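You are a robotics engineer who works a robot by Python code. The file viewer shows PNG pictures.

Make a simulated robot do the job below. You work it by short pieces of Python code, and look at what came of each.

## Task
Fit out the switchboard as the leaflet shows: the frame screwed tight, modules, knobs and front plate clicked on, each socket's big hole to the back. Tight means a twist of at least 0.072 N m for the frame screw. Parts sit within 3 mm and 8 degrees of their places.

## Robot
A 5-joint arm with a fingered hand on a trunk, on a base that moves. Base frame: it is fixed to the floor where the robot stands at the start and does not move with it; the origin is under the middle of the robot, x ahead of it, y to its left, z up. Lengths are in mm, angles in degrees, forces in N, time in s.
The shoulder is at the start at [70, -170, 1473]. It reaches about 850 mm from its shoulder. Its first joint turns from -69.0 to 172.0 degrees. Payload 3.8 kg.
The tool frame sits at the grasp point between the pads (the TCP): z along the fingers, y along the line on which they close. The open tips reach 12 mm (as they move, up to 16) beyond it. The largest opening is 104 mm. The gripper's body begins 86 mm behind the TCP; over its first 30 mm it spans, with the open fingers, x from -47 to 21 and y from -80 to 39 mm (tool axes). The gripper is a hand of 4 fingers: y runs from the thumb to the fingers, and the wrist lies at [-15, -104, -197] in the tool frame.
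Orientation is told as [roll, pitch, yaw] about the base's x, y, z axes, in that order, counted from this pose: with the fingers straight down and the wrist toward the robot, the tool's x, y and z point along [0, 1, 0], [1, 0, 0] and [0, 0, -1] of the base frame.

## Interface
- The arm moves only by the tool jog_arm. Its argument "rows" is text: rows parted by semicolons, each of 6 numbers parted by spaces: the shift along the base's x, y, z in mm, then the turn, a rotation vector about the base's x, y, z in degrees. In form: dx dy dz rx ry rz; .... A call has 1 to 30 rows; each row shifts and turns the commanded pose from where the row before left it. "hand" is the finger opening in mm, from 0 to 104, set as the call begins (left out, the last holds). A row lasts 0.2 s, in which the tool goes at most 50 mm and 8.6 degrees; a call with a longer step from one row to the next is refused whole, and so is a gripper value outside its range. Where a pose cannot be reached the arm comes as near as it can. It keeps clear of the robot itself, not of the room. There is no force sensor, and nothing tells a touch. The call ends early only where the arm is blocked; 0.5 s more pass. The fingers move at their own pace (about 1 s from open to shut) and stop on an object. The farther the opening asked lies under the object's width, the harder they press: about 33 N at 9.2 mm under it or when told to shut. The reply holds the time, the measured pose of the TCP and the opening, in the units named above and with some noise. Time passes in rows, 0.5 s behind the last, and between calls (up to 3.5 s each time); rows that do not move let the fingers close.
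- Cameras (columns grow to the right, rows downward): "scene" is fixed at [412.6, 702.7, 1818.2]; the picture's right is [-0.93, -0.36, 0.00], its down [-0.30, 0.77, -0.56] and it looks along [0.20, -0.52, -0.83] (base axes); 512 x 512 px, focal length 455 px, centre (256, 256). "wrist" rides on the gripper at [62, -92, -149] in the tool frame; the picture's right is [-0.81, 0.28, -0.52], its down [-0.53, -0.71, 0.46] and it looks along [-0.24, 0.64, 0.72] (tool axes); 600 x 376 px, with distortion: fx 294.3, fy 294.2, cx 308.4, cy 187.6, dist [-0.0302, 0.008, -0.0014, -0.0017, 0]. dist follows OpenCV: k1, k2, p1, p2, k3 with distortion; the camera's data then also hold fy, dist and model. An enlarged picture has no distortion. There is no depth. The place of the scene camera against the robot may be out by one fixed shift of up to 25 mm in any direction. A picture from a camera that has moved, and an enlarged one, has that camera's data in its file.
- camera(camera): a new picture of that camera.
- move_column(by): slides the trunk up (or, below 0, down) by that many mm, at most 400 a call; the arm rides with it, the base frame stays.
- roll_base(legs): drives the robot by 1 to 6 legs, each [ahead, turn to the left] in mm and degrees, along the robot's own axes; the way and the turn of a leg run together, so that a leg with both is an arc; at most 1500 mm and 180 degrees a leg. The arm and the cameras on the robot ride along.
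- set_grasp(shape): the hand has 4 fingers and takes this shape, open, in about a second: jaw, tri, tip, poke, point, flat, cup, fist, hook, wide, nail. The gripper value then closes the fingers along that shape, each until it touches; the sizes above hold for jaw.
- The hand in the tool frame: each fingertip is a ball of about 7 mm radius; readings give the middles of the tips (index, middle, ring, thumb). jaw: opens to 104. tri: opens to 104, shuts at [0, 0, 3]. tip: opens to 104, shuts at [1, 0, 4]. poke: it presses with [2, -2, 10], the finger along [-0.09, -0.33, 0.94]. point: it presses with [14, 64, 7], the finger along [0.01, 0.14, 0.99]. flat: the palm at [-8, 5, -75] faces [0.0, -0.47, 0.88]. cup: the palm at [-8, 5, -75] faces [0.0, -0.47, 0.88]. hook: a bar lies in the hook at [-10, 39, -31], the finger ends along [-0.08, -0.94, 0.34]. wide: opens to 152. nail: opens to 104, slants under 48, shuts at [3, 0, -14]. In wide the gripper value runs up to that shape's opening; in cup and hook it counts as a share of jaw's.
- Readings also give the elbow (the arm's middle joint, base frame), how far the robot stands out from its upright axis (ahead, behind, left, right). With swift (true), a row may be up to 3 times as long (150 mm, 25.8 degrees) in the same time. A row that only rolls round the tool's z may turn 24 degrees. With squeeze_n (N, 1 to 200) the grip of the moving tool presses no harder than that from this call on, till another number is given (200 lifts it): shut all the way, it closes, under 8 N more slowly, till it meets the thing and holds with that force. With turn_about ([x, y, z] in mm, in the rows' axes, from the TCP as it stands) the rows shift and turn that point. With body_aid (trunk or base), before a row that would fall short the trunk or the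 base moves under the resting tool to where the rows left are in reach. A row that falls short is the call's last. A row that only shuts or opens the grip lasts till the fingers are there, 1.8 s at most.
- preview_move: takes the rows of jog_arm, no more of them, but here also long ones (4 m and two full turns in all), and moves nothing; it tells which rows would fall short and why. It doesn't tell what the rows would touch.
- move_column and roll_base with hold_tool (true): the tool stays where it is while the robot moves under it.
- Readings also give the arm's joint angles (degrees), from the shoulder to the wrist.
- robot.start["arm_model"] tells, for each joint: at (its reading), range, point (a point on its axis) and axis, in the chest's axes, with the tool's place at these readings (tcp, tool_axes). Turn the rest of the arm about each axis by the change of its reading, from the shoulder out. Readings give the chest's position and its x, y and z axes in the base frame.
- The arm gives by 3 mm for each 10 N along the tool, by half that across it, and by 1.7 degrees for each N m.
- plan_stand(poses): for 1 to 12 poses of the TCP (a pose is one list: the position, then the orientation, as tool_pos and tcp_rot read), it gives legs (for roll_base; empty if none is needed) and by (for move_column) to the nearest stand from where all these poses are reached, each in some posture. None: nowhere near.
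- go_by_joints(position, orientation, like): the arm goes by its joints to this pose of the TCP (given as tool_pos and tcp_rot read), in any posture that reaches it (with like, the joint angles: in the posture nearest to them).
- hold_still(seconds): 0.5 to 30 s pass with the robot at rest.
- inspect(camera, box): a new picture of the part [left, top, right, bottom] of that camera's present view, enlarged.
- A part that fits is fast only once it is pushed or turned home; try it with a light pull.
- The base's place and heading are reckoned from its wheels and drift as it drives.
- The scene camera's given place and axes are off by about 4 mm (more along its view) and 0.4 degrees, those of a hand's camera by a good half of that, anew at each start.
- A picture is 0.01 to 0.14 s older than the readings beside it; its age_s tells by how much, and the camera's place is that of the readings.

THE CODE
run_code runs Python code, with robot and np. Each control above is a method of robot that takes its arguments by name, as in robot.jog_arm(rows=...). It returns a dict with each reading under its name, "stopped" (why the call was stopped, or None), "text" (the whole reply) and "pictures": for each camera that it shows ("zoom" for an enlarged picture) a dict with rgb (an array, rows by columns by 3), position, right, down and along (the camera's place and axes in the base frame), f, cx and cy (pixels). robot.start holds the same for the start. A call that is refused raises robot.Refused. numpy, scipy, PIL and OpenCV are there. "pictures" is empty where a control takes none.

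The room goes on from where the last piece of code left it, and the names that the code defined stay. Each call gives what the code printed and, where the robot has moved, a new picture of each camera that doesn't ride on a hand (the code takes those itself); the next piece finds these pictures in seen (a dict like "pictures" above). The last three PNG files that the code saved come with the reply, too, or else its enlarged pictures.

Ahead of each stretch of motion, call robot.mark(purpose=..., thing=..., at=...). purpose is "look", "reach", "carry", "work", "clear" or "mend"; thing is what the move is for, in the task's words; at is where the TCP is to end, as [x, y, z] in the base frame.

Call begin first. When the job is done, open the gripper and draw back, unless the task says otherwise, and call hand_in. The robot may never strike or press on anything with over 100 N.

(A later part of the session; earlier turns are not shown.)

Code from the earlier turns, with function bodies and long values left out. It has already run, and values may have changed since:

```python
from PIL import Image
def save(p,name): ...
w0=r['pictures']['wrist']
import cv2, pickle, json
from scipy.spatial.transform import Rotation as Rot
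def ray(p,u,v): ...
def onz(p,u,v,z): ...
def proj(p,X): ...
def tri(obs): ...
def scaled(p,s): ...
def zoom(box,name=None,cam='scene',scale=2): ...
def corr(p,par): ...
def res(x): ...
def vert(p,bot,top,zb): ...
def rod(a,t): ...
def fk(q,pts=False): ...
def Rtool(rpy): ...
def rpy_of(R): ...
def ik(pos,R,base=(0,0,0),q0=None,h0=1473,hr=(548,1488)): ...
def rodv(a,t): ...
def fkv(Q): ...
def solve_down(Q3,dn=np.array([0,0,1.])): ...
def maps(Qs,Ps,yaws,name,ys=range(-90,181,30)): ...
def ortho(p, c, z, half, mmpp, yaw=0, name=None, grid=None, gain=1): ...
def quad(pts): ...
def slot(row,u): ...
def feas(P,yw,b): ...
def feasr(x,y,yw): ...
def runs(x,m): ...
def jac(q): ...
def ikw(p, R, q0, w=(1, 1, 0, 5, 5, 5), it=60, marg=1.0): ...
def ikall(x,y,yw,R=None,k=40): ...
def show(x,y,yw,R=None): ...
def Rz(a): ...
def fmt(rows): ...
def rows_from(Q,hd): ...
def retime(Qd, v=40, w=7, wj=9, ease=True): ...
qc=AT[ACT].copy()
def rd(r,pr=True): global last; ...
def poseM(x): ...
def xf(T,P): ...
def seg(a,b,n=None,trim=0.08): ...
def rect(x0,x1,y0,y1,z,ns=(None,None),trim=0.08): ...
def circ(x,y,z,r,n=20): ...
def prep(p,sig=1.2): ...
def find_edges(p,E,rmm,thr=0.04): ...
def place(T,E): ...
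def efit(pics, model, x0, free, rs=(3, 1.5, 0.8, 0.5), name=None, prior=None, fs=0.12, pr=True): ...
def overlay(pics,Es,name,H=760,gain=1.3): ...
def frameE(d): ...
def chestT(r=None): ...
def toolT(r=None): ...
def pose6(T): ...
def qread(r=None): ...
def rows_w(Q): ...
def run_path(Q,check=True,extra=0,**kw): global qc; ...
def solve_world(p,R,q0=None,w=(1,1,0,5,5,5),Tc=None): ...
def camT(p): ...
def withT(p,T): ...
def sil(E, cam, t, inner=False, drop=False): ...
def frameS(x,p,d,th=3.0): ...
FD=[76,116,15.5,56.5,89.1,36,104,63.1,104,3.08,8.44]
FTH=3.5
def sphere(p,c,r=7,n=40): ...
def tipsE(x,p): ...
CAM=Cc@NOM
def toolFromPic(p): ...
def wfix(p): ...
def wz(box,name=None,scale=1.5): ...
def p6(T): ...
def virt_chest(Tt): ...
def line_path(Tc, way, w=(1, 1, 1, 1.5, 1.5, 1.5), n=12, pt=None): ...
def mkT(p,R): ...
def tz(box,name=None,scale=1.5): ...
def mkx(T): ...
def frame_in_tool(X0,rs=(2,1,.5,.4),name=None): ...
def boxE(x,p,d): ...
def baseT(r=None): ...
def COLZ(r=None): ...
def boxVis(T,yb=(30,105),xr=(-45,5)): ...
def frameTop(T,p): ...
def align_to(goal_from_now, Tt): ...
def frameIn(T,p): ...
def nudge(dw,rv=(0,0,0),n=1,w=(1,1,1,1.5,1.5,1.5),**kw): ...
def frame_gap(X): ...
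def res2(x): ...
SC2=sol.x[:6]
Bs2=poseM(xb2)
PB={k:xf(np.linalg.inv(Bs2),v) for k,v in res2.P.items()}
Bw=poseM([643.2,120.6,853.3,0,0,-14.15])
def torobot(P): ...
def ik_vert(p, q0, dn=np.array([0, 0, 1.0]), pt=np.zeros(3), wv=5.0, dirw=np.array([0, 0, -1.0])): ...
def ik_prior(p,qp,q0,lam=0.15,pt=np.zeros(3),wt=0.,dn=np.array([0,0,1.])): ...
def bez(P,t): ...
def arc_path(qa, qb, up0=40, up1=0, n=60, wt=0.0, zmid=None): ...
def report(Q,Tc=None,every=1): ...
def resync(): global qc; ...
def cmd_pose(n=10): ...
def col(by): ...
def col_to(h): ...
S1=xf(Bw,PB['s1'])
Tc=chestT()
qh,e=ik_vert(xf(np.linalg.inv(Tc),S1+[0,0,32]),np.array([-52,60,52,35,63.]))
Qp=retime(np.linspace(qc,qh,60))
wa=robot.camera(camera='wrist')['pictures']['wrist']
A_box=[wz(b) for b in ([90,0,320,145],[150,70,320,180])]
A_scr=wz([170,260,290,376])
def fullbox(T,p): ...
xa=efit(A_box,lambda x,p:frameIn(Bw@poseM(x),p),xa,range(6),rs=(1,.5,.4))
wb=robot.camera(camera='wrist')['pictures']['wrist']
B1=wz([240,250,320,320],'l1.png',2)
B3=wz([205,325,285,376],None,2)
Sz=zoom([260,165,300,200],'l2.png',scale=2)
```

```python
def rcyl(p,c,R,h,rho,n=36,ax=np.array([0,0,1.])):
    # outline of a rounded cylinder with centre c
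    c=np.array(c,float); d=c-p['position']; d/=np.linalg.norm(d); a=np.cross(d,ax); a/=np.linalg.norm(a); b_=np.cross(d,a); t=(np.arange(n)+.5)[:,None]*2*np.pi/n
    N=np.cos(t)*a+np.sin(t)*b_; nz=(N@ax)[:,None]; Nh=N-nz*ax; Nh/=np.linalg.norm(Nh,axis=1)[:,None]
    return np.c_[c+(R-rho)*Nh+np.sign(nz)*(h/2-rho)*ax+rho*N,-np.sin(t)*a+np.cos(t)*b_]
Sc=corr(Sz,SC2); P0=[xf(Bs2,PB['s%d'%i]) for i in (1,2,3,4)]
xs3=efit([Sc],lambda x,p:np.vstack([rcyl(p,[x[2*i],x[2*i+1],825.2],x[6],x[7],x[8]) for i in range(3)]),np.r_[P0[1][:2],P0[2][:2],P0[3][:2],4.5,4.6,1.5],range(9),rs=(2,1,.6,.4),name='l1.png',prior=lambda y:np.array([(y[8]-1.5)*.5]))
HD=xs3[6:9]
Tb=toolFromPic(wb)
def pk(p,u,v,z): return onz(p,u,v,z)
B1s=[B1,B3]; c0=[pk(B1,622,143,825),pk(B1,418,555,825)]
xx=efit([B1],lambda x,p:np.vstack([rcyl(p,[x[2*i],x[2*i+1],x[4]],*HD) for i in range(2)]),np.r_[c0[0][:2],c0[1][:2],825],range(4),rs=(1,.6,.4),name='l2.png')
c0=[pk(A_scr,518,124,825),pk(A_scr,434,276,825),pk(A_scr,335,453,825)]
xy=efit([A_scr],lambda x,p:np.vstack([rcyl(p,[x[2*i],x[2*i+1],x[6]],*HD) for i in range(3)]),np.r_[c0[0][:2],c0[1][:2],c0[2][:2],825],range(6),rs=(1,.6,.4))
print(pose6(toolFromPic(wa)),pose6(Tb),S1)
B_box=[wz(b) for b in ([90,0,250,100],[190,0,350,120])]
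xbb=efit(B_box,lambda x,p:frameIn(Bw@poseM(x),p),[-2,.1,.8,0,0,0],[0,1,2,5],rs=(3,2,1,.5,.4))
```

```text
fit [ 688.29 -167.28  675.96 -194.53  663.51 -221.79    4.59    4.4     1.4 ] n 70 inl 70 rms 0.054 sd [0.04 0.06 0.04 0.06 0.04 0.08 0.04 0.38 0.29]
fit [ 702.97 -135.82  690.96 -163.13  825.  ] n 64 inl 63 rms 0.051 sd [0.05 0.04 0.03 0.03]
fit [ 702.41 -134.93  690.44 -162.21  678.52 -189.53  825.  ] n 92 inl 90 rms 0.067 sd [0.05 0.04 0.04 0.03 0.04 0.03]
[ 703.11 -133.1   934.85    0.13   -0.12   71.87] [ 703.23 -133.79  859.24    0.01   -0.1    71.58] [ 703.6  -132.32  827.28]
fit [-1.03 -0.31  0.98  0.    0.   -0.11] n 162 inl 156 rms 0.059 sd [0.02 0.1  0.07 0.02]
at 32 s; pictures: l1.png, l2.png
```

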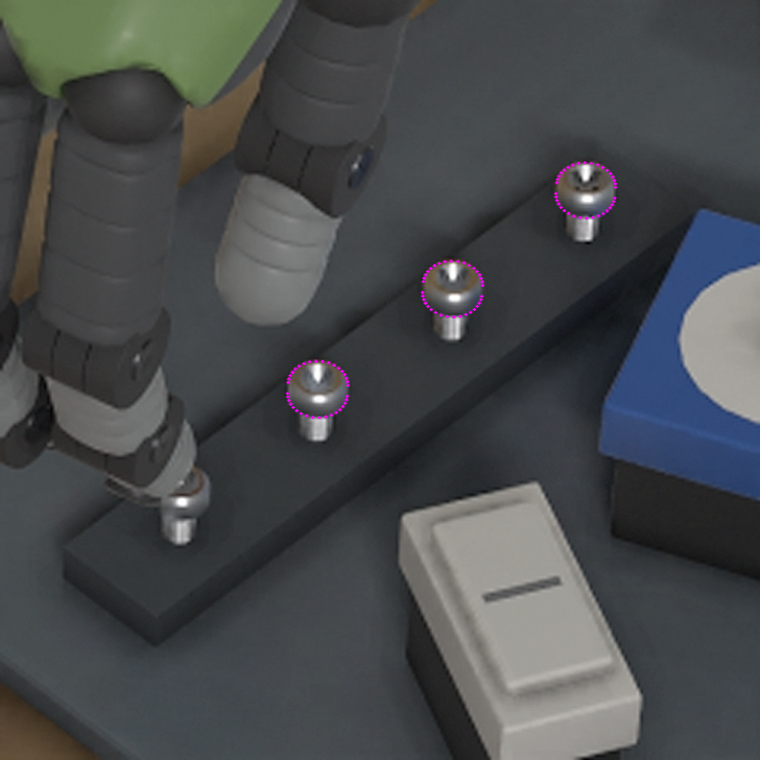

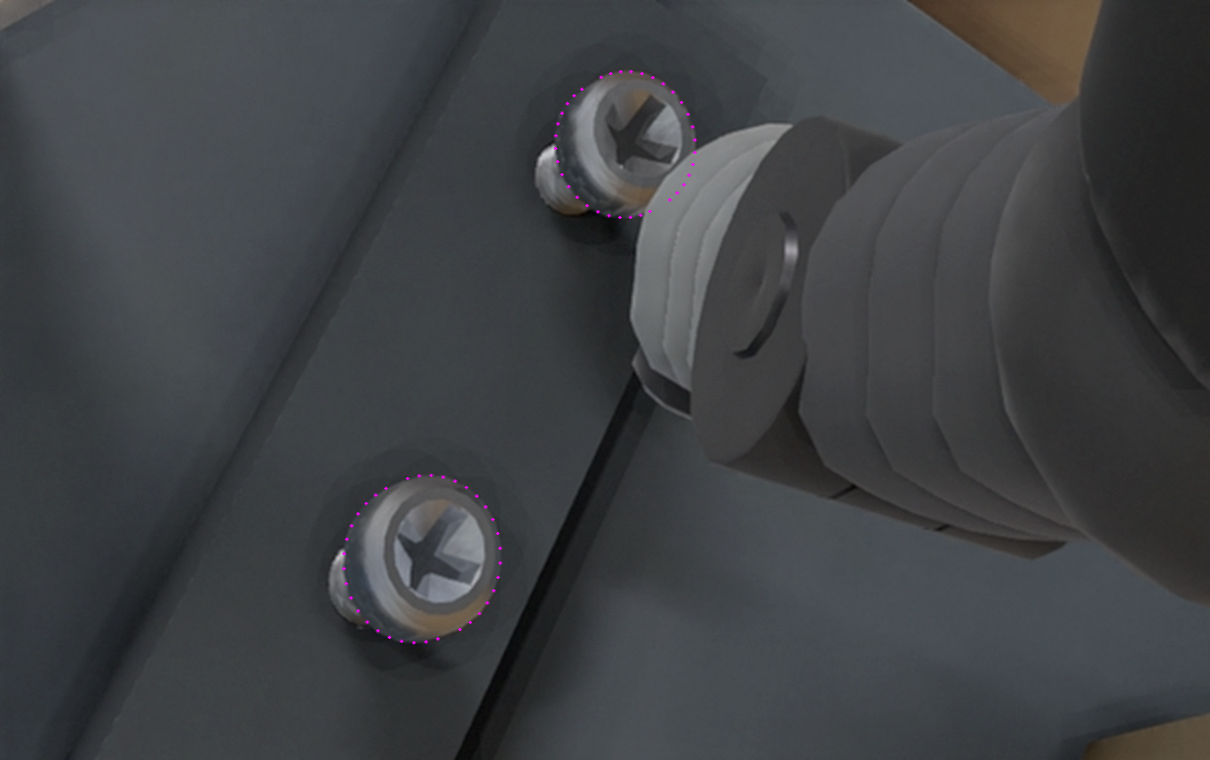

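```python
sF=[corr(zoom(b),SC2) for b in ([188,205,318,335],[195,245,280,330],[230,205,315,290])]
def rimE(T): return place(T,np.vstack([rect(-80,80,-120,120,0,(30,50),.03)]))
def frameH(T,p):
    W,L,a,b_,l,hx,hy,rx,ry,hr,rr=FD; cam=xf(np.linalg.inv(T),p['position'])
    E=[sil(rect(a,b_,-l,l,0,(10,40),.03),cam,FTH,True,True),sil(rect(-b_,-a,-l,l,0,(10,40),.03),cam,FTH,True,True)]
    E+=[circ(i*hx,j*hy,0,hr,24) for i in(1,-1) for j in(1,-1)]+[circ(rx,ry,0,rr,30)]
    E=np.vstack(E); return place(T,E[E[:,2]<1e4])
xfs=efit(sF[1:],lambda x,p:frameH(Bs2@poseM(x),p),[-.7,.8,.5,0,0,0],[0,1,2,5],rs=(1.2,.8,.5),name='l1.png')
Fs=Bs2@poseM(xfs); Fb=Bw@poseM(xbb)
def rel_pic(p,T): return withT(p,np.linalg.inv(T)@camT(p))
ScF=rel_pic(Sc,Fs); B1F=rel_pic(B1,Fb); AF=rel_pic(A_scr,Bw@poseM(xa))
print(tri([(ScF,*proj(Sc,[688.29,-167.28,825.2])),(B1F,*proj(B1,[690.96,-163.13,825]))]))
print(tri([(ScF,*proj(Sc,[688.29,-167.28,825.2])),(AF,*proj(A_scr,[690.44,-162.21,825]))]))
print(tri([(ScF,*proj(Sc,[675.96,-194.53,825.2])),(AF,*proj(A_scr,[678.52,-189.53,825]))]))
print(p6(Fb))
```

```text
fit [-1.03  1.01  0.85  0.    0.   -0.01] n 233 inl 233 rms 0.082 sd [0.07 0.1  0.18 0.01]
(array([ 117.58, -262.57,  -30.38]), [0.03, 0.03])
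(array([ 117.45, -262.52,  -30.32]), [0.06, 0.06])
(array([ 112.56, -292.09,  -30.37]), [0.06, 0.06])
[642.13 120.55 854.28   0.     0.   -14.26]
at 32 s; pictures: l1.png
```

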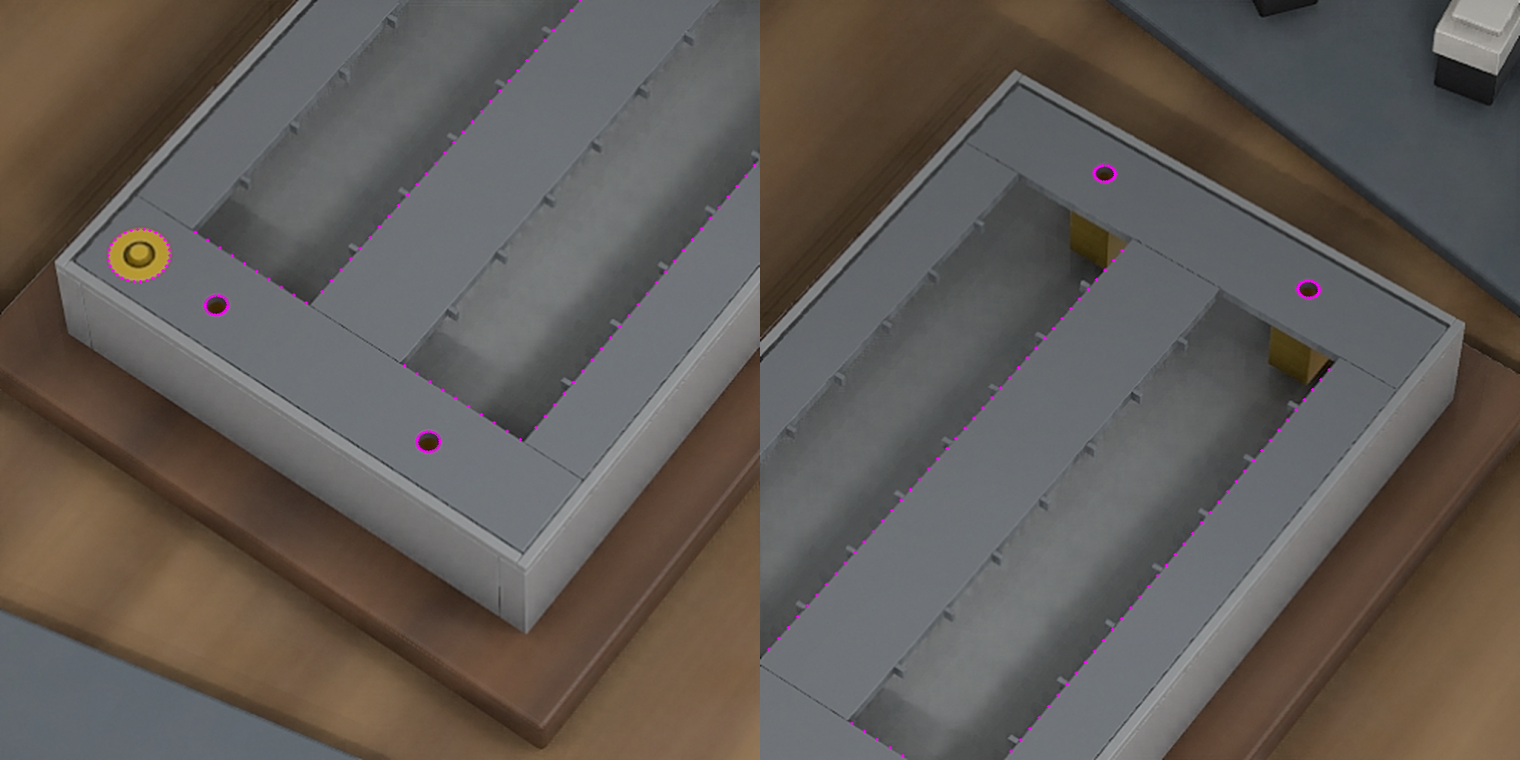

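```python
def vert_path(Tc,pts,pt=np.zeros(3),dn=np.array([0,0,1.]),n=10,q0=None,blend=True):
    # tool point pt follows the polyline/bezier pts (world) with dn kept plumb; yaw is free
    Ti=np.linalg.inv(Tc); q0=qc if q0 is None else q0; Q=[q0.copy()]; A=xf(Tc@fk(q0),pt); d0=fk(q0)[:3,:3]@dn; dw=Ti[:3,:3]@[0,0,-1.]; worst=0
    for t in np.linspace(0,1,n+1)[1:]:
        b_=min(1,t*3) if blend else 1; d=d0*(1-b_)+dw*b_; d/=np.linalg.norm(d)
        q,e=ik_vert(xf(Ti,bez([A]+list(pts),t)),Q[-1],dn,pt,dirw=d); Q.append(q); worst=max(worst,np.abs(e).max())
    if worst>0.3: print('vert_path residual',worst)
    return np.array(Q)
S=onz(B1,*proj(B1,[xx[0],xx[1],825]),Fb[2,3]-30.4); print(S)
resync(); Tc=virt_chest(Tb); GP=np.array([-0.2,1.6,3.5])
Q=retime(vert_path(Tc,[S+[0,0,22],S+[0,0,12],S],GP),v=12,w=4); report(Q,Tc)
run_path(Q,hand=14); print(last['fingertips'])
wc=robot.camera(camera='wrist')['pictures']['wrist']
C1=tz([265,205,345,285],'l1.png',1.5); zoom([250,165,290,205],'l2.png',scale=1.5)
```

```text
[ 703.51 -135.41  823.88]
[-52.  61.  53.  35.  63.] box [ 120. -232.    6.] [ 0. -0. 72.]
[-51.  60.  53.  34.  64.] box [ 120. -233.    2.] [ 0. -0. 70.]
[-50.  58.  53.  31.  65.] box [ 121. -234.   -7.] [-0. -0. 66.]
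[-49.  57.  53.  28.  67.] box [ 120. -235.  -15.] [-0. -0. 62.]
[-48.  56.  53.  26.  68.] box [ 120. -235.  -23.] [-0. -0. 59.]
[-47.  55.  53.  25.  68.] box [ 120. -235.  -26.] [-0. -0. 58.]
t 33.5 tcp [703.2, -135.8, 827.5] [0.3, 0.1, 57.8] gap 16.2 q [-47.4  55.5  52.7  25.4  68.9] base [69.3, -81.8, 74.9] chest [69.0, -80.3, 1403.7]  
   cmd [ 702.26 -135.74  825.93   -0.03    0.03   57.83] dq [-0.25  0.12  0.06  0.41  0.46]
[[8.7, 14.3, 2.8], [-9.5, 14.2, 4.1], [-24.8, -7.6, -55.8], [-0.2, -14.7, 2.4]]
at 34 s; pictures: scene, l1.png, l2.png
```

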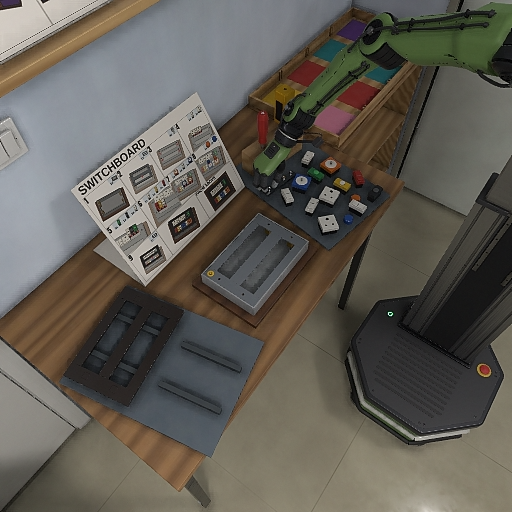

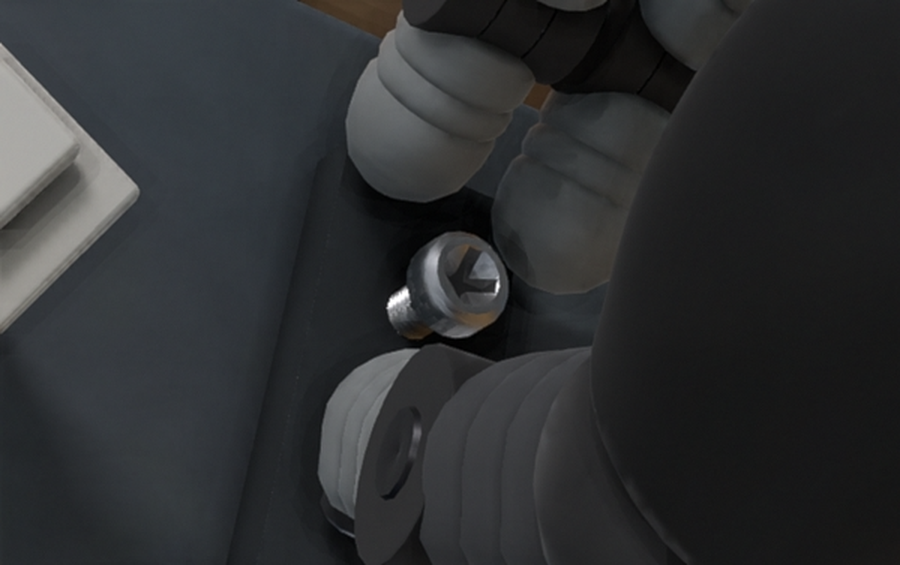

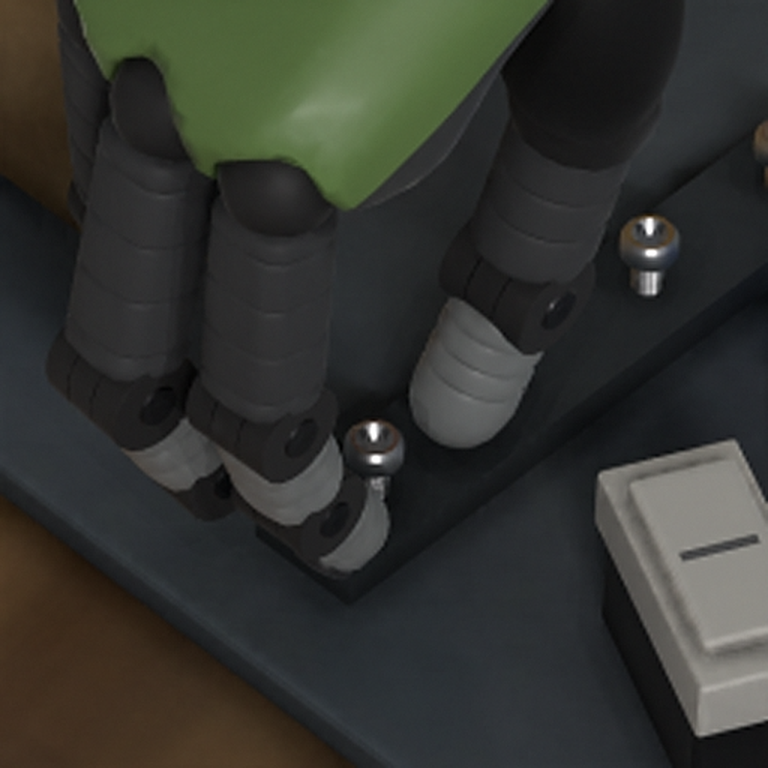

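```python
def ray_at_toolz(p,u,v,z): o,d=ray(p,u,v); return o+d*(z-o[2])/d[2]
AXT=np.array([0,0,-1.])
def head_fit(p,c0,free=(0,1),name=None,rs=(1.5,1,.6,.4)):
    return efit([p],lambda x,p:rcyl(p,x[:3],*HD,n=48,ax=AXT),c0,free,rs=rs,name=name)
c=head_fit(C1,ray_at_toolz(C1,458,285,3.5)); 
# depth from the frame seen in the same pose
Cb=[wz(b) for b in ([180,0,350,106],)]
xc=efit(Cb,lambda x,p:np.vstack([frameIn(Fb@poseM(x),p),place(Fb@poseM(x),np.vstack([seg((81,-115,-.85),(81,115,-.85),60)]))]),np.zeros(6),[0,1,2],rs=(2,1,.5,.4),name='l1.png')
Tt=toolFromPic(wc); print('head by frame', xf(np.linalg.inv(Tt)@Fb@poseM(xc)@np.linalg.inv(Fb),S), 'by readings',xf(np.linalg.inv(Tt),S))
ft=np.array(last['fingertips'])
overlay([C1],[np.vstack([sphere(C1,t) for t in ft[[0,1,3]]]+[rcyl(C1,c,*HD,ax=AXT)])],'l2.png',H=565)
```

```text
fit [-1.    2.11  3.5 ] n 38 inl 37 rms 0.116 sd [0.05 0.05]
fit [ 1.05  0.67 -0.62  0.    0.    0.  ] n 53 inl 53 rms 0.040 sd [0.06 0.3  0.18]
head by frame [-0.6   2.37  3.23] by readings [0.2  1.42 2.62]
at 34 s; pictures: l1.png, l2.png
```

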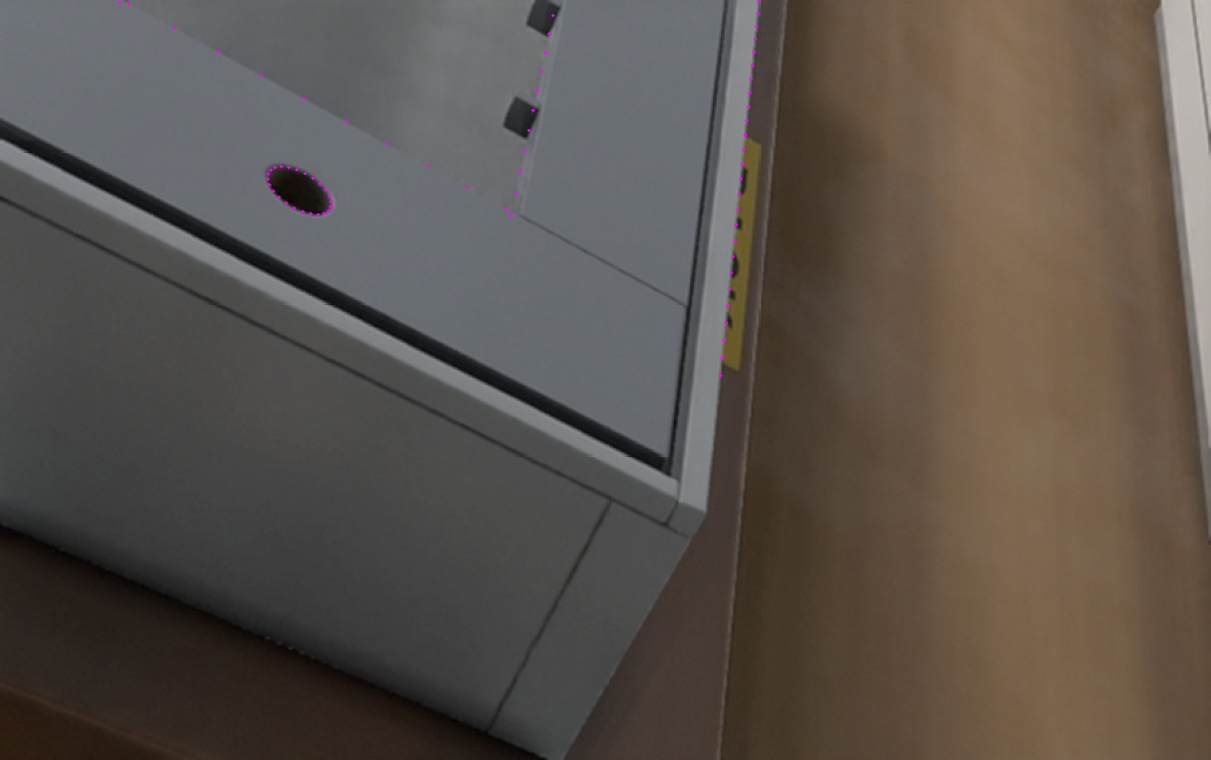

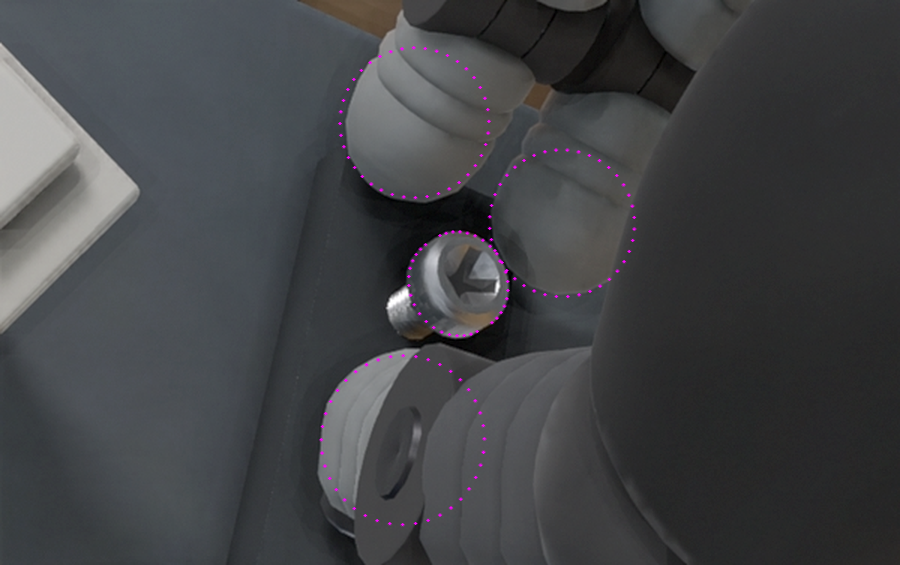

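```python
r=rd(robot.jog_arm(rows='0 0 0 0 0 0',hand=0,squeeze_n=5)); print(r['fingertips'])
C2=tz([265,205,345,285],'l1.png',1.5); zoom([250,165,290,205],'l2.png',scale=1.5)
```

```text
t 34.9 tcp [703.1, -135.7, 827.6] [0.3, 0.0, 57.9] gap 2.3 q [-47.4  55.5  52.6  25.4  68.8] base [69.3, -81.8, 74.9] chest [68.9, -80.3, 1403.7]  
[[7.8, 6.0, 4.3], [-9.4, 5.3, 3.7], [-25.1, -7.0, -60.5], [-0.3, -8.8, 2.4]]
at 35 s; pictures: scene, l1.png, l2.png
```

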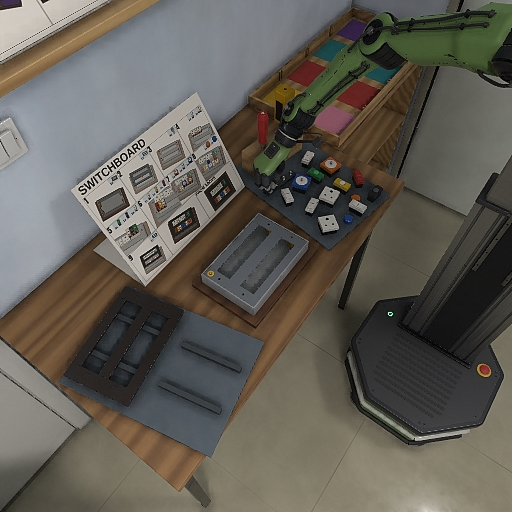

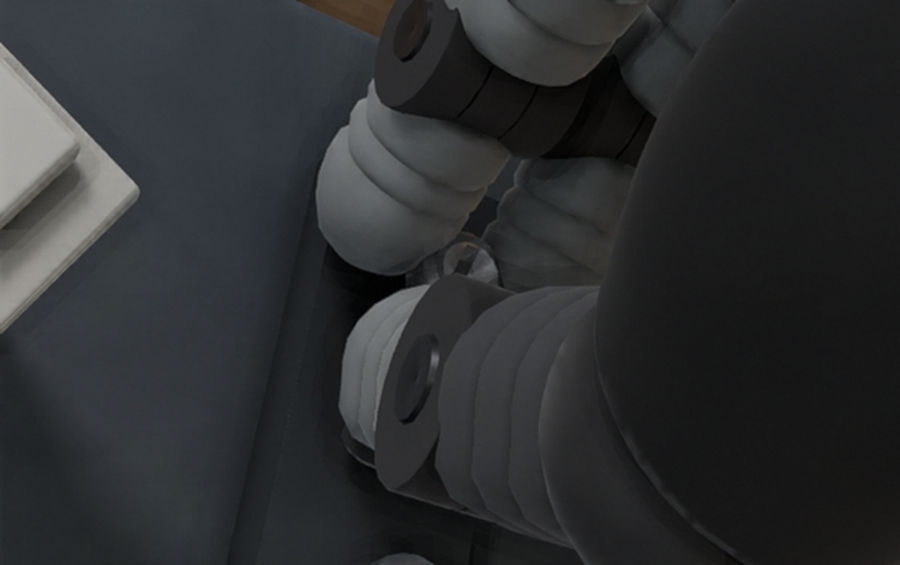

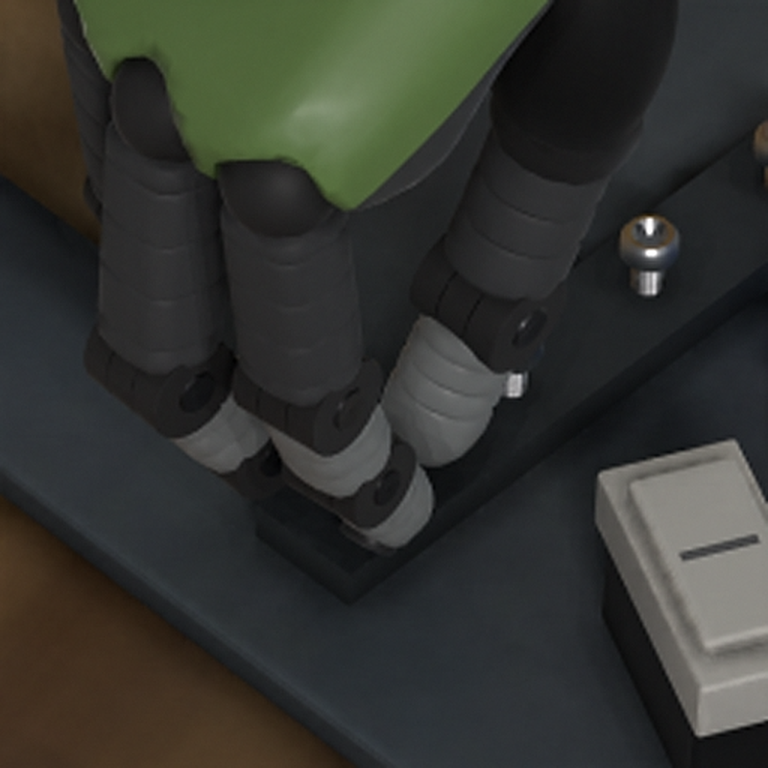

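```python
def poly_path(Tc,pts,pt,dn=np.array([0,0,1.]),rad=15,step=3,q0=None,blend=12):
    # straight legs with rounded corners; tool point pt follows, dn plumb, yaw free
    Ti=np.linalg.inv(Tc); q0=qc if q0 is None else q0; P=[xf(Tc@fk(q0),pt)]+[np.array(p,float) for p in pts]; D=round_poly(P,rad,step)
    Q=[q0.copy()]; d0=fk(q0)[:3,:3]@dn; dw=Ti[:3,:3]@[0,0,-1.]; worst=0; s=np.r_[0,np.cumsum(np.linalg.norm(np.diff(D,axis=0),axis=1))]
    for X,si in zip(D[1:],s[1:]):
        b_=min(1,si/min(blend,s[-1])); d=d0*(1-b_)+dw*b_; d/=np.linalg.norm(d)
        q,e=ik_vert(xf(Ti,X),Q[-1],dn,pt,dirw=d); Q.append(q); worst=max(worst,np.abs(e).max())
    if worst>0.3: print('poly_path residual',worst)
    return np.array(Q)
def round_poly(P,rad,step):
    out=[P[0]]; cur=P[0]
    def line(a,b):
        n=max(1,int(np.ceil(np.linalg.norm(b-a)/step))); return [a+(b-a)*t for t in np.linspace(0,1,n+1)[1:]]
    for i in range(1,len(P)-1):
        a,b_,c=cur,P[i],P[i+1]; la=np.linalg.norm(b_-a); lb=np.linalg.norm(c-b_); ra=min(rad,la*(0.6 if i==1 else 0.99)); rb=min(rad*1.5,lb*0.5)
        s_=b_-(b_-a)/la*ra; e_=b_+(c-b_)/lb*rb; out+=line(a,s_); n=max(2,int((ra+rb)/step)); out+=[bez([s_,b_,e_],t) for t in np.linspace(0,1,n+1)[1:]]; cur=e_
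    out+=line(cur,P[-1]); return np.array(out)
def retime2(Qd,v=40,w=7,wj=9,v0=None,v1=None,acc=12):
    # rows with a speed ramp: v0/v1 are the mm of the first/last row
    Qd=np.array(Qd); R,P,_=fkv(Qd); dl=np.linalg.norm(np.diff(P,axis=0),axis=1); da=np.degrees(Rot.from_matrix(R[1:]@R[:-1].transpose(0,2,1)).magnitude()); dj=np.abs(np.diff(Qd,axis=0)).max(1)
    de=np.maximum.reduce([dl,da*v/w,dj*v/wj])+1e-9; s=np.r_[0,np.cumsum(de)]; m=(s[1:]+s[:-1])/2
    v0=v0 or v/3; v1=v1 or v/5
    vv=np.minimum.reduce([np.full(len(m),float(v)),np.sqrt((v0*.7)**2+2*acc*m*v0/13),np.sqrt((v1*.7)**2+2*acc*(s[-1]-m)*v1/13)])
    t=np.r_[0,np.cumsum(de/vv)]; n=max(1,int(np.ceil(t[-1]-0.05))); u=np.linspace(0,t[-1],n+1)
    return np.array([np.interp(u,t,Qd[:,k]) for k in range(5)]).T
HOLE={'BR':(36,-104),'FR':(-36,-104),'BL':(36,104),'FL':(-36,104)}
GP=np.array([-0.8,2.0,3.4])
Fw=Fb@poseM(xc); Tt=toolFromPic(wc); resync(); Tc=virt_chest(Tt)
H=xf(Fw,[*HOLE['BR'],0]); robot.mark(purpose='carry',thing='first frame screw',at=(H+[0,0,14]).round().tolist())
A=xf(Tt,GP)
Q=retime2(poly_path(Tc,[A+[0,0,58],H+[0,0,27],H+[0,0,22]],GP,rad=25),v=35,v0=7,v1=5); report(Q,Tc)
run_path(Q); print(last['fingertips'])
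wd=robot.camera(camera='wrist')['pictures']['wrist']; save(scaled(wd,2),'l3.png')
D1=tz([255,205,345,305],'l1.png',1.5); zoom([245,195,285,235],'l2.png',scale=1.5)
```

```text
[-47.  56.  53.  25.  69.] box [ 121. -235.  -27.] [ 0.  0. 58.]
[-48.  56.  53.  27.  68.] box [ 121. -235.  -24.] [ 0.  0. 59.]
[-49.  57.  53.  28.  67.] box [ 121. -235.  -18.] [ 0.  0. 62.]
[-50.  58.  53.  31.  65.] box [ 121. -235.  -10.] [-0. -0. 66.]
[-52.  60.  52.  35.  63.] box [ 121. -235.    2.] [-0.  0. 71.]
[-54.  62.  52.  39.  60.] box [ 120. -234.   16.] [-0.  0. 77.]
[-56.  65.  54.  42.  58.] box [ 114. -223.   28.] [-0.  0. 84.]
[-57.  68.  60.  39.  57.] box [  96. -197.   31.] [-0. -0. 89.]
[-57.  70.  65.  34.  57.] box [  79. -171.   31.] [ 0. -0. 90.]
[-57.  71.  70.  29.  59.] box [  64. -149.   31.] [ 0.  0. 90.]
[-56.  72.  74.  24.  61.] box [  52. -130.   31.] [ 0.  0. 88.]
[-56.  72.  77.  20.  63.] box [  42. -116.   31.] [-0.  0. 86.]
[-55.  72.  79.  16.  65.] box [  37. -108.   30.] [-0.  0. 83.]
[-55.  71.  80.  14.  66.] box [  35. -106.   28.] [-0.  0. 81.]
[-54.  71.  81.  13.  66.] box [  35. -106.   26.] [-0. -0. 80.]
t 38.2 tcp [651.0, 11.4, 880.1] [0.0, -0.1, 80.2] gap 0.1 q [-54.1  70.8  80.5  12.9  66.4] base [69.3, -81.8, 74.9] chest [68.9, -80.3, 1403.9]  
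   cmd [649.95   9.55 879.43  -0.11   0.05  80.07] dq [ 0.13  0.1  -0.    0.14 -0.01]
[[10.0, 4.8, 3.9], [-7.6, 6.0, 3.9], [-24.7, -4.8, -63.3], [-0.3, -8.5, 2.9]]
at 38 s; pictures: scene, l3.png, l1.png, l2.png
```

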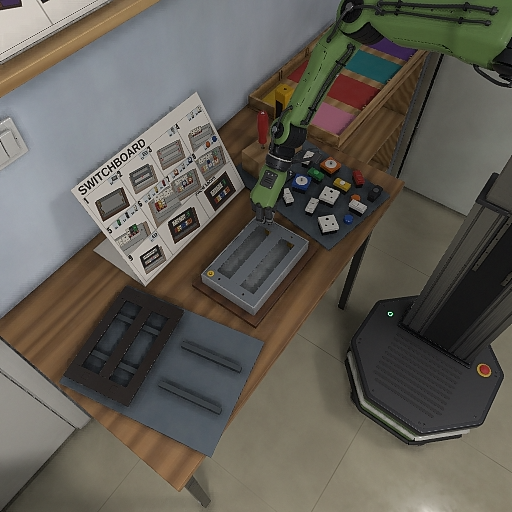

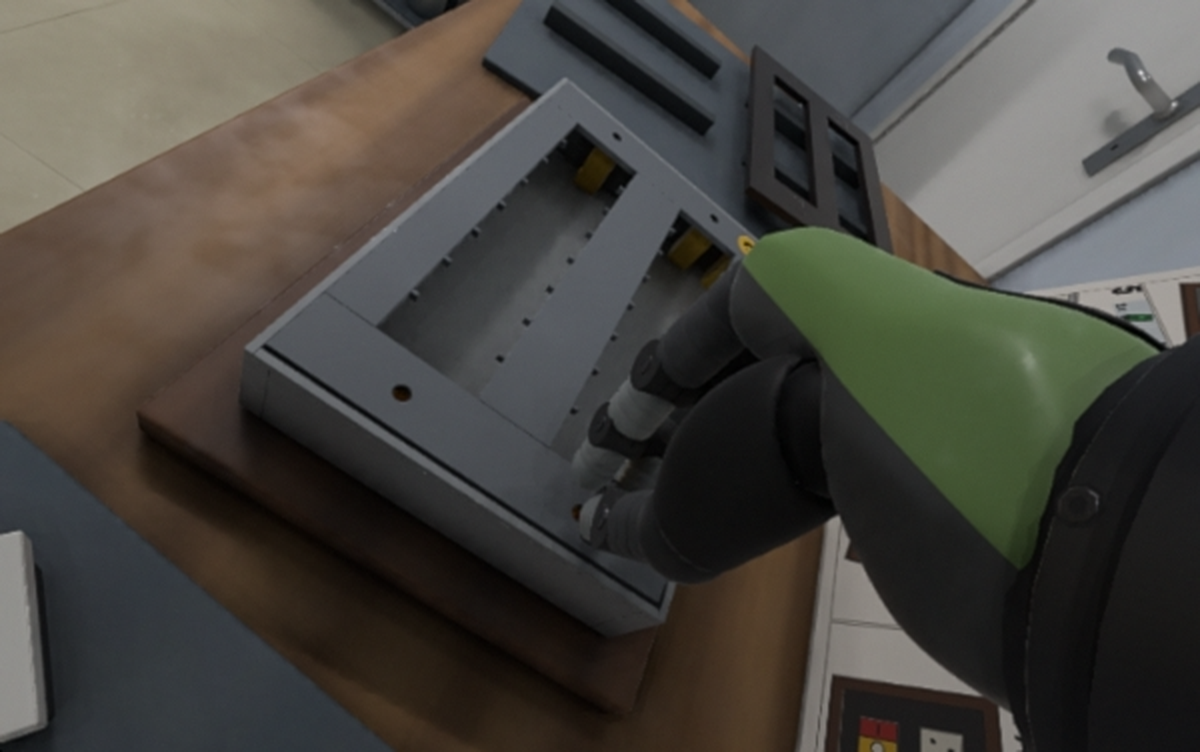

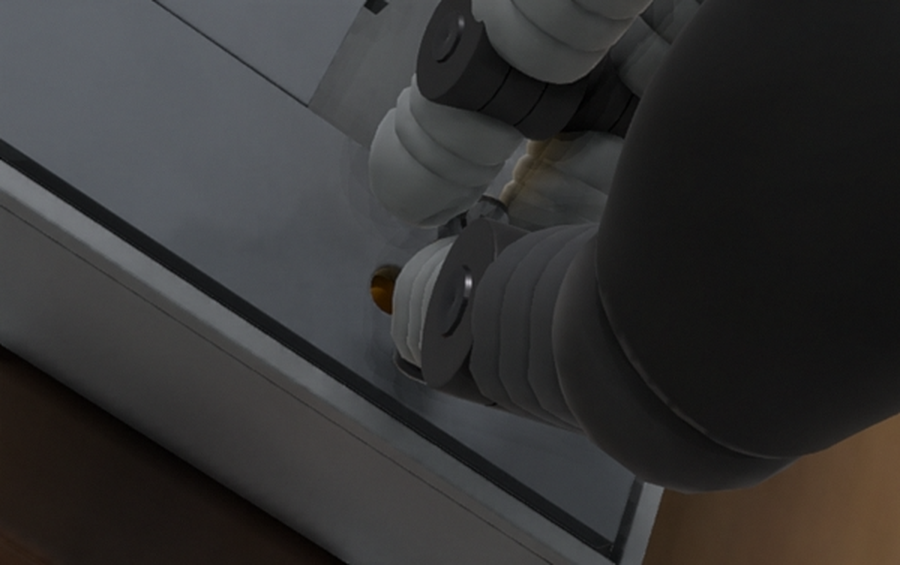

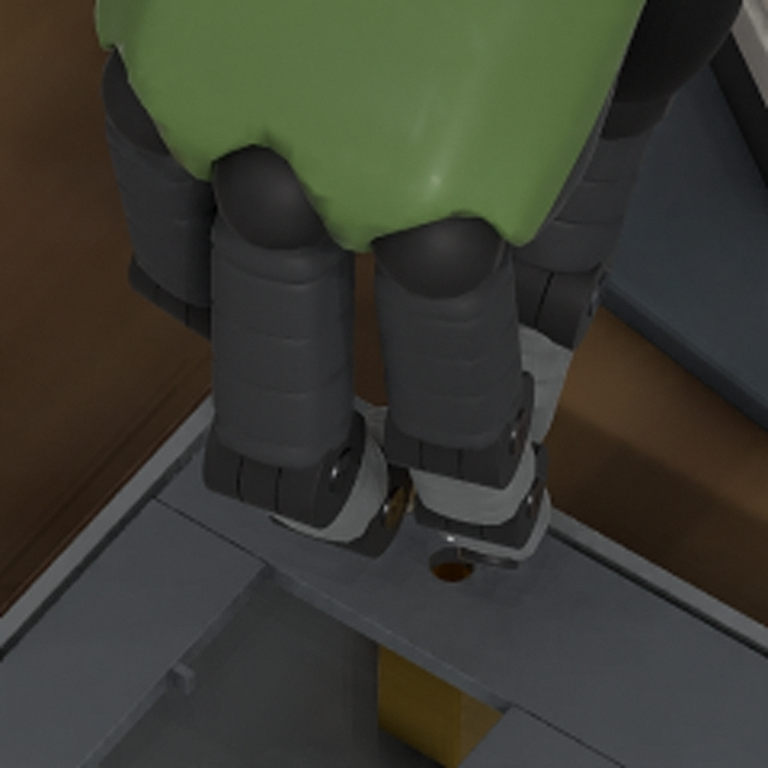

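```python
def bright(p,name,g=1.8):
    Image.fromarray((255*(np.asarray(p['rgb'])/255.)**(1/g)).astype(np.uint8)).save(name)
D2=tz([285,222,330,262],None,2); bright(D2,'l1.png')
D3=corr(zoom([256,212,278,234],None,scale=2),SC2); bright(D3,'l2.png')
bright(zoom([262,170,298,200],None,scale=1),'l3.png')
```

```text
at 38 s; pictures: l1.png, l2.png, l3.png
```

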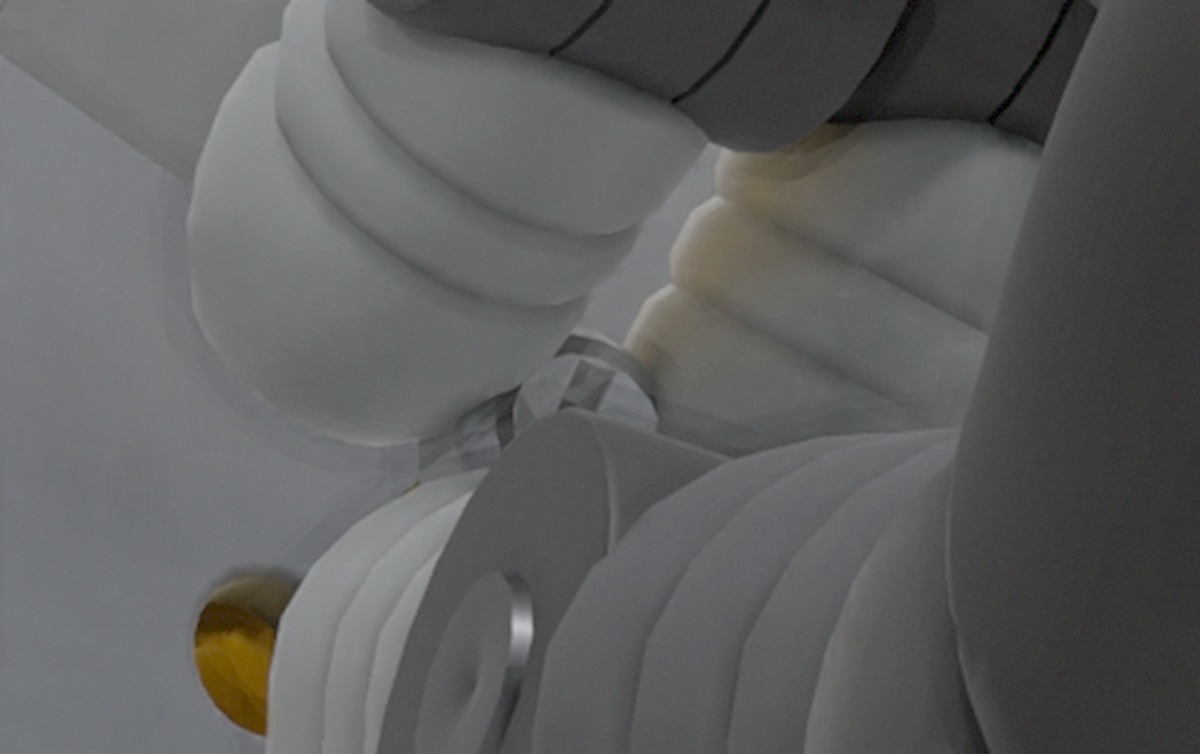

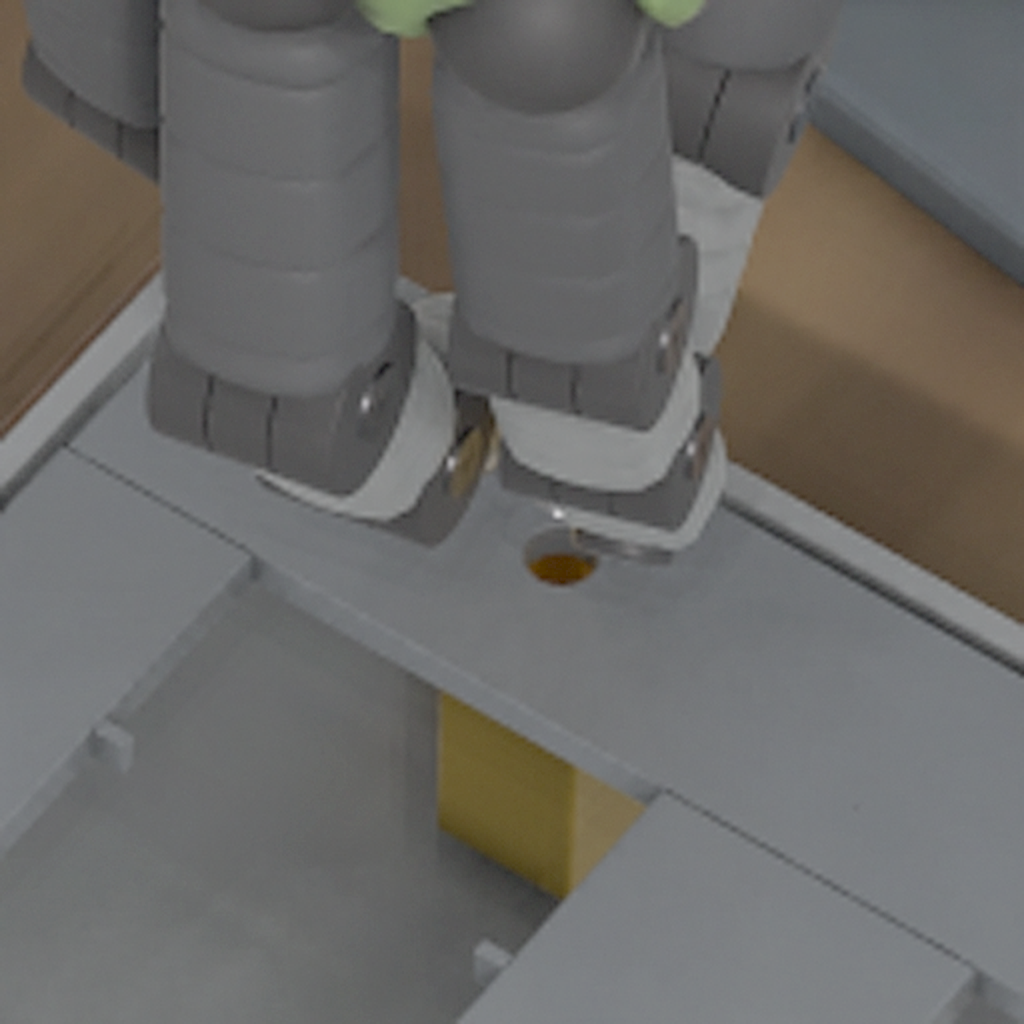

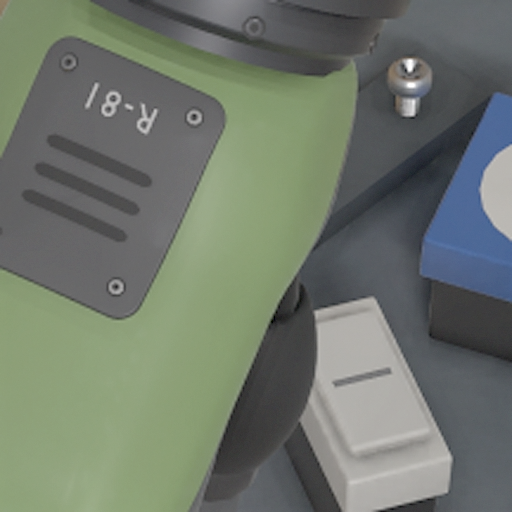

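```python
def frameAll(T,p):
    # frame features plus the outer rim of the box (offset known from the scene fit)
    return frameIn(T,p)
def mask_hand(p):
    # hand region of the wrist view (native pixels), generous
    poly=np.array([(372,112),(600,112),(600,376),(500,376),(500,300),(330,300),(282,275),(282,215),(315,165),(365,122)],float)
    H,W=p['rgb'].shape[:2]; uv=(poly-[308.4,187.6])/294.3*p['f']+[p['cx'],p['cy']]; m=np.ones((H,W),np.uint8); cv2.fillPoly(m,[uv.round().astype(np.int32)],0); p['mask']=m>0; return p
def tiles(pts,T,maxn=5,size=(170,106),fn=None):
    # wrist zoom tiles that cover the given points (in the frame T of the tool)
    base=withT({k:v for k,v in w0.items() if k!='rgb'},CAM); P=xf(T,pts); ok=(P-CAM[:3,3])@CAM[:3,2]>40
    uv=proj(base,P[ok]); uv=uv[(uv[:,0]>3)&(uv[:,0]<597)&(uv[:,1]>3)&(uv[:,1]<373)]
    poly=np.array([(372,112),(600,112),(600,376),(500,376),(500,300),(330,300),(282,275),(282,215),(315,165),(365,122)],np.float32)
    uv=np.array([u for u in uv if cv2.pointPolygonTest(poly,(float(u[0]),float(u[1])),False)<0]); out=[]
    while len(uv)>6 and len(out)<maxn:
        best=None
        for x in range(0,601-size[0],10):
            for y in range(0,377-size[1],10):
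                m=(uv[:,0]>x+4)&(uv[:,0]<x+size[0]-4)&(uv[:,1]>y+4)&(uv[:,1]<y+size[1]-4)
                if best is None or m.sum()>best[0]: best=(m.sum(),x,y,m)
        out.append(mask_hand(tz([best[1],best[2],best[1]+size[0],best[2]+size[1]],scale=1.5))); uv=uv[~best[3]]
    return out
def locate_frame(Fguess,free=(0,1,2,5),rs=(3,2,1,.5,.4),name=None,model=None,maxn=4):
    # returns the tool pose (from the picture's readings) and the frame's pose in the same world
    model=model or frameIn
    w=robot.camera(camera='wrist')['pictures']['wrist']; Tt=toolFromPic(w); X=np.linalg.inv(Tt)@Fguess
    E=model(np.eye(4),{'position':xf(np.linalg.inv(X),CAM[:3,3])}); ps=tiles(E[:,:3],X,maxn)
    x=efit(ps,lambda x,p:model(X@poseM(x),p),np.zeros(6),free,rs=rs)
    if name: overlay(ps[:2],[model(X@poseM(x),ps[0])]*2,name,H=450)
    return Tt,Tt@X@poseM(x)
Tt,Fw=locate_frame(Fb,free=range(6),name='l3.png'); print(p6(Fw),pose6(Tt))
TF=np.linalg.inv(Fw)@Tt; print('grip point in frame',xf(TF,GP),'tip',xf(TF,GP+[0,0,14]))
def screwE(p,c,ax,L=12):
    return np.vstack([rcyl(p,c,*HD,n=40,ax=-ax),rcyl(p,c+ax*(2.2+L/2),2.45,L,.5,n=30,ax=-ax),place(mkT(c-ax*2.2,Rot.align_vectors([-ax],[[0,0,1]])[0].as_matrix()),circ(0,0,0,2.8,24))])
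D2b=dict(D2,rgb=(255*(D2['rgb']/255.)**(1/1.4)).astype(np.uint8)); overlay([D2b],[screwE(D2,GP,np.array([0,0,1.]))],'l1.png',H=754)
D3T=rel_pic(D3,Fs@TF); ft=np.array(last['fingertips'])
overlay([D3T],[np.vstack([screwE(D3T,GP,np.array([0,0,1.]))]+[sphere(D3T,t,n=20) for t in ft[[0,1,3]]])],'l2.png',H=1024,gain=1.8)
```

```text
fit [ 0.04  0.75  0.05  0.01  0.11 -0.11] n 192 inl 192 rms 0.109 sd [0.02 0.09 0.08 0.03 0.05 0.01]
[642.35 121.26 854.33   0.01   0.11 -14.37] [650.2   10.52 880.29  -0.01   0.02  80.11]
grip point in frame [  35.7  -103.27   22.64] tip [  35.73 -103.27    8.64]
at 38 s; pictures: l3.png, l1.png, l2.png
```

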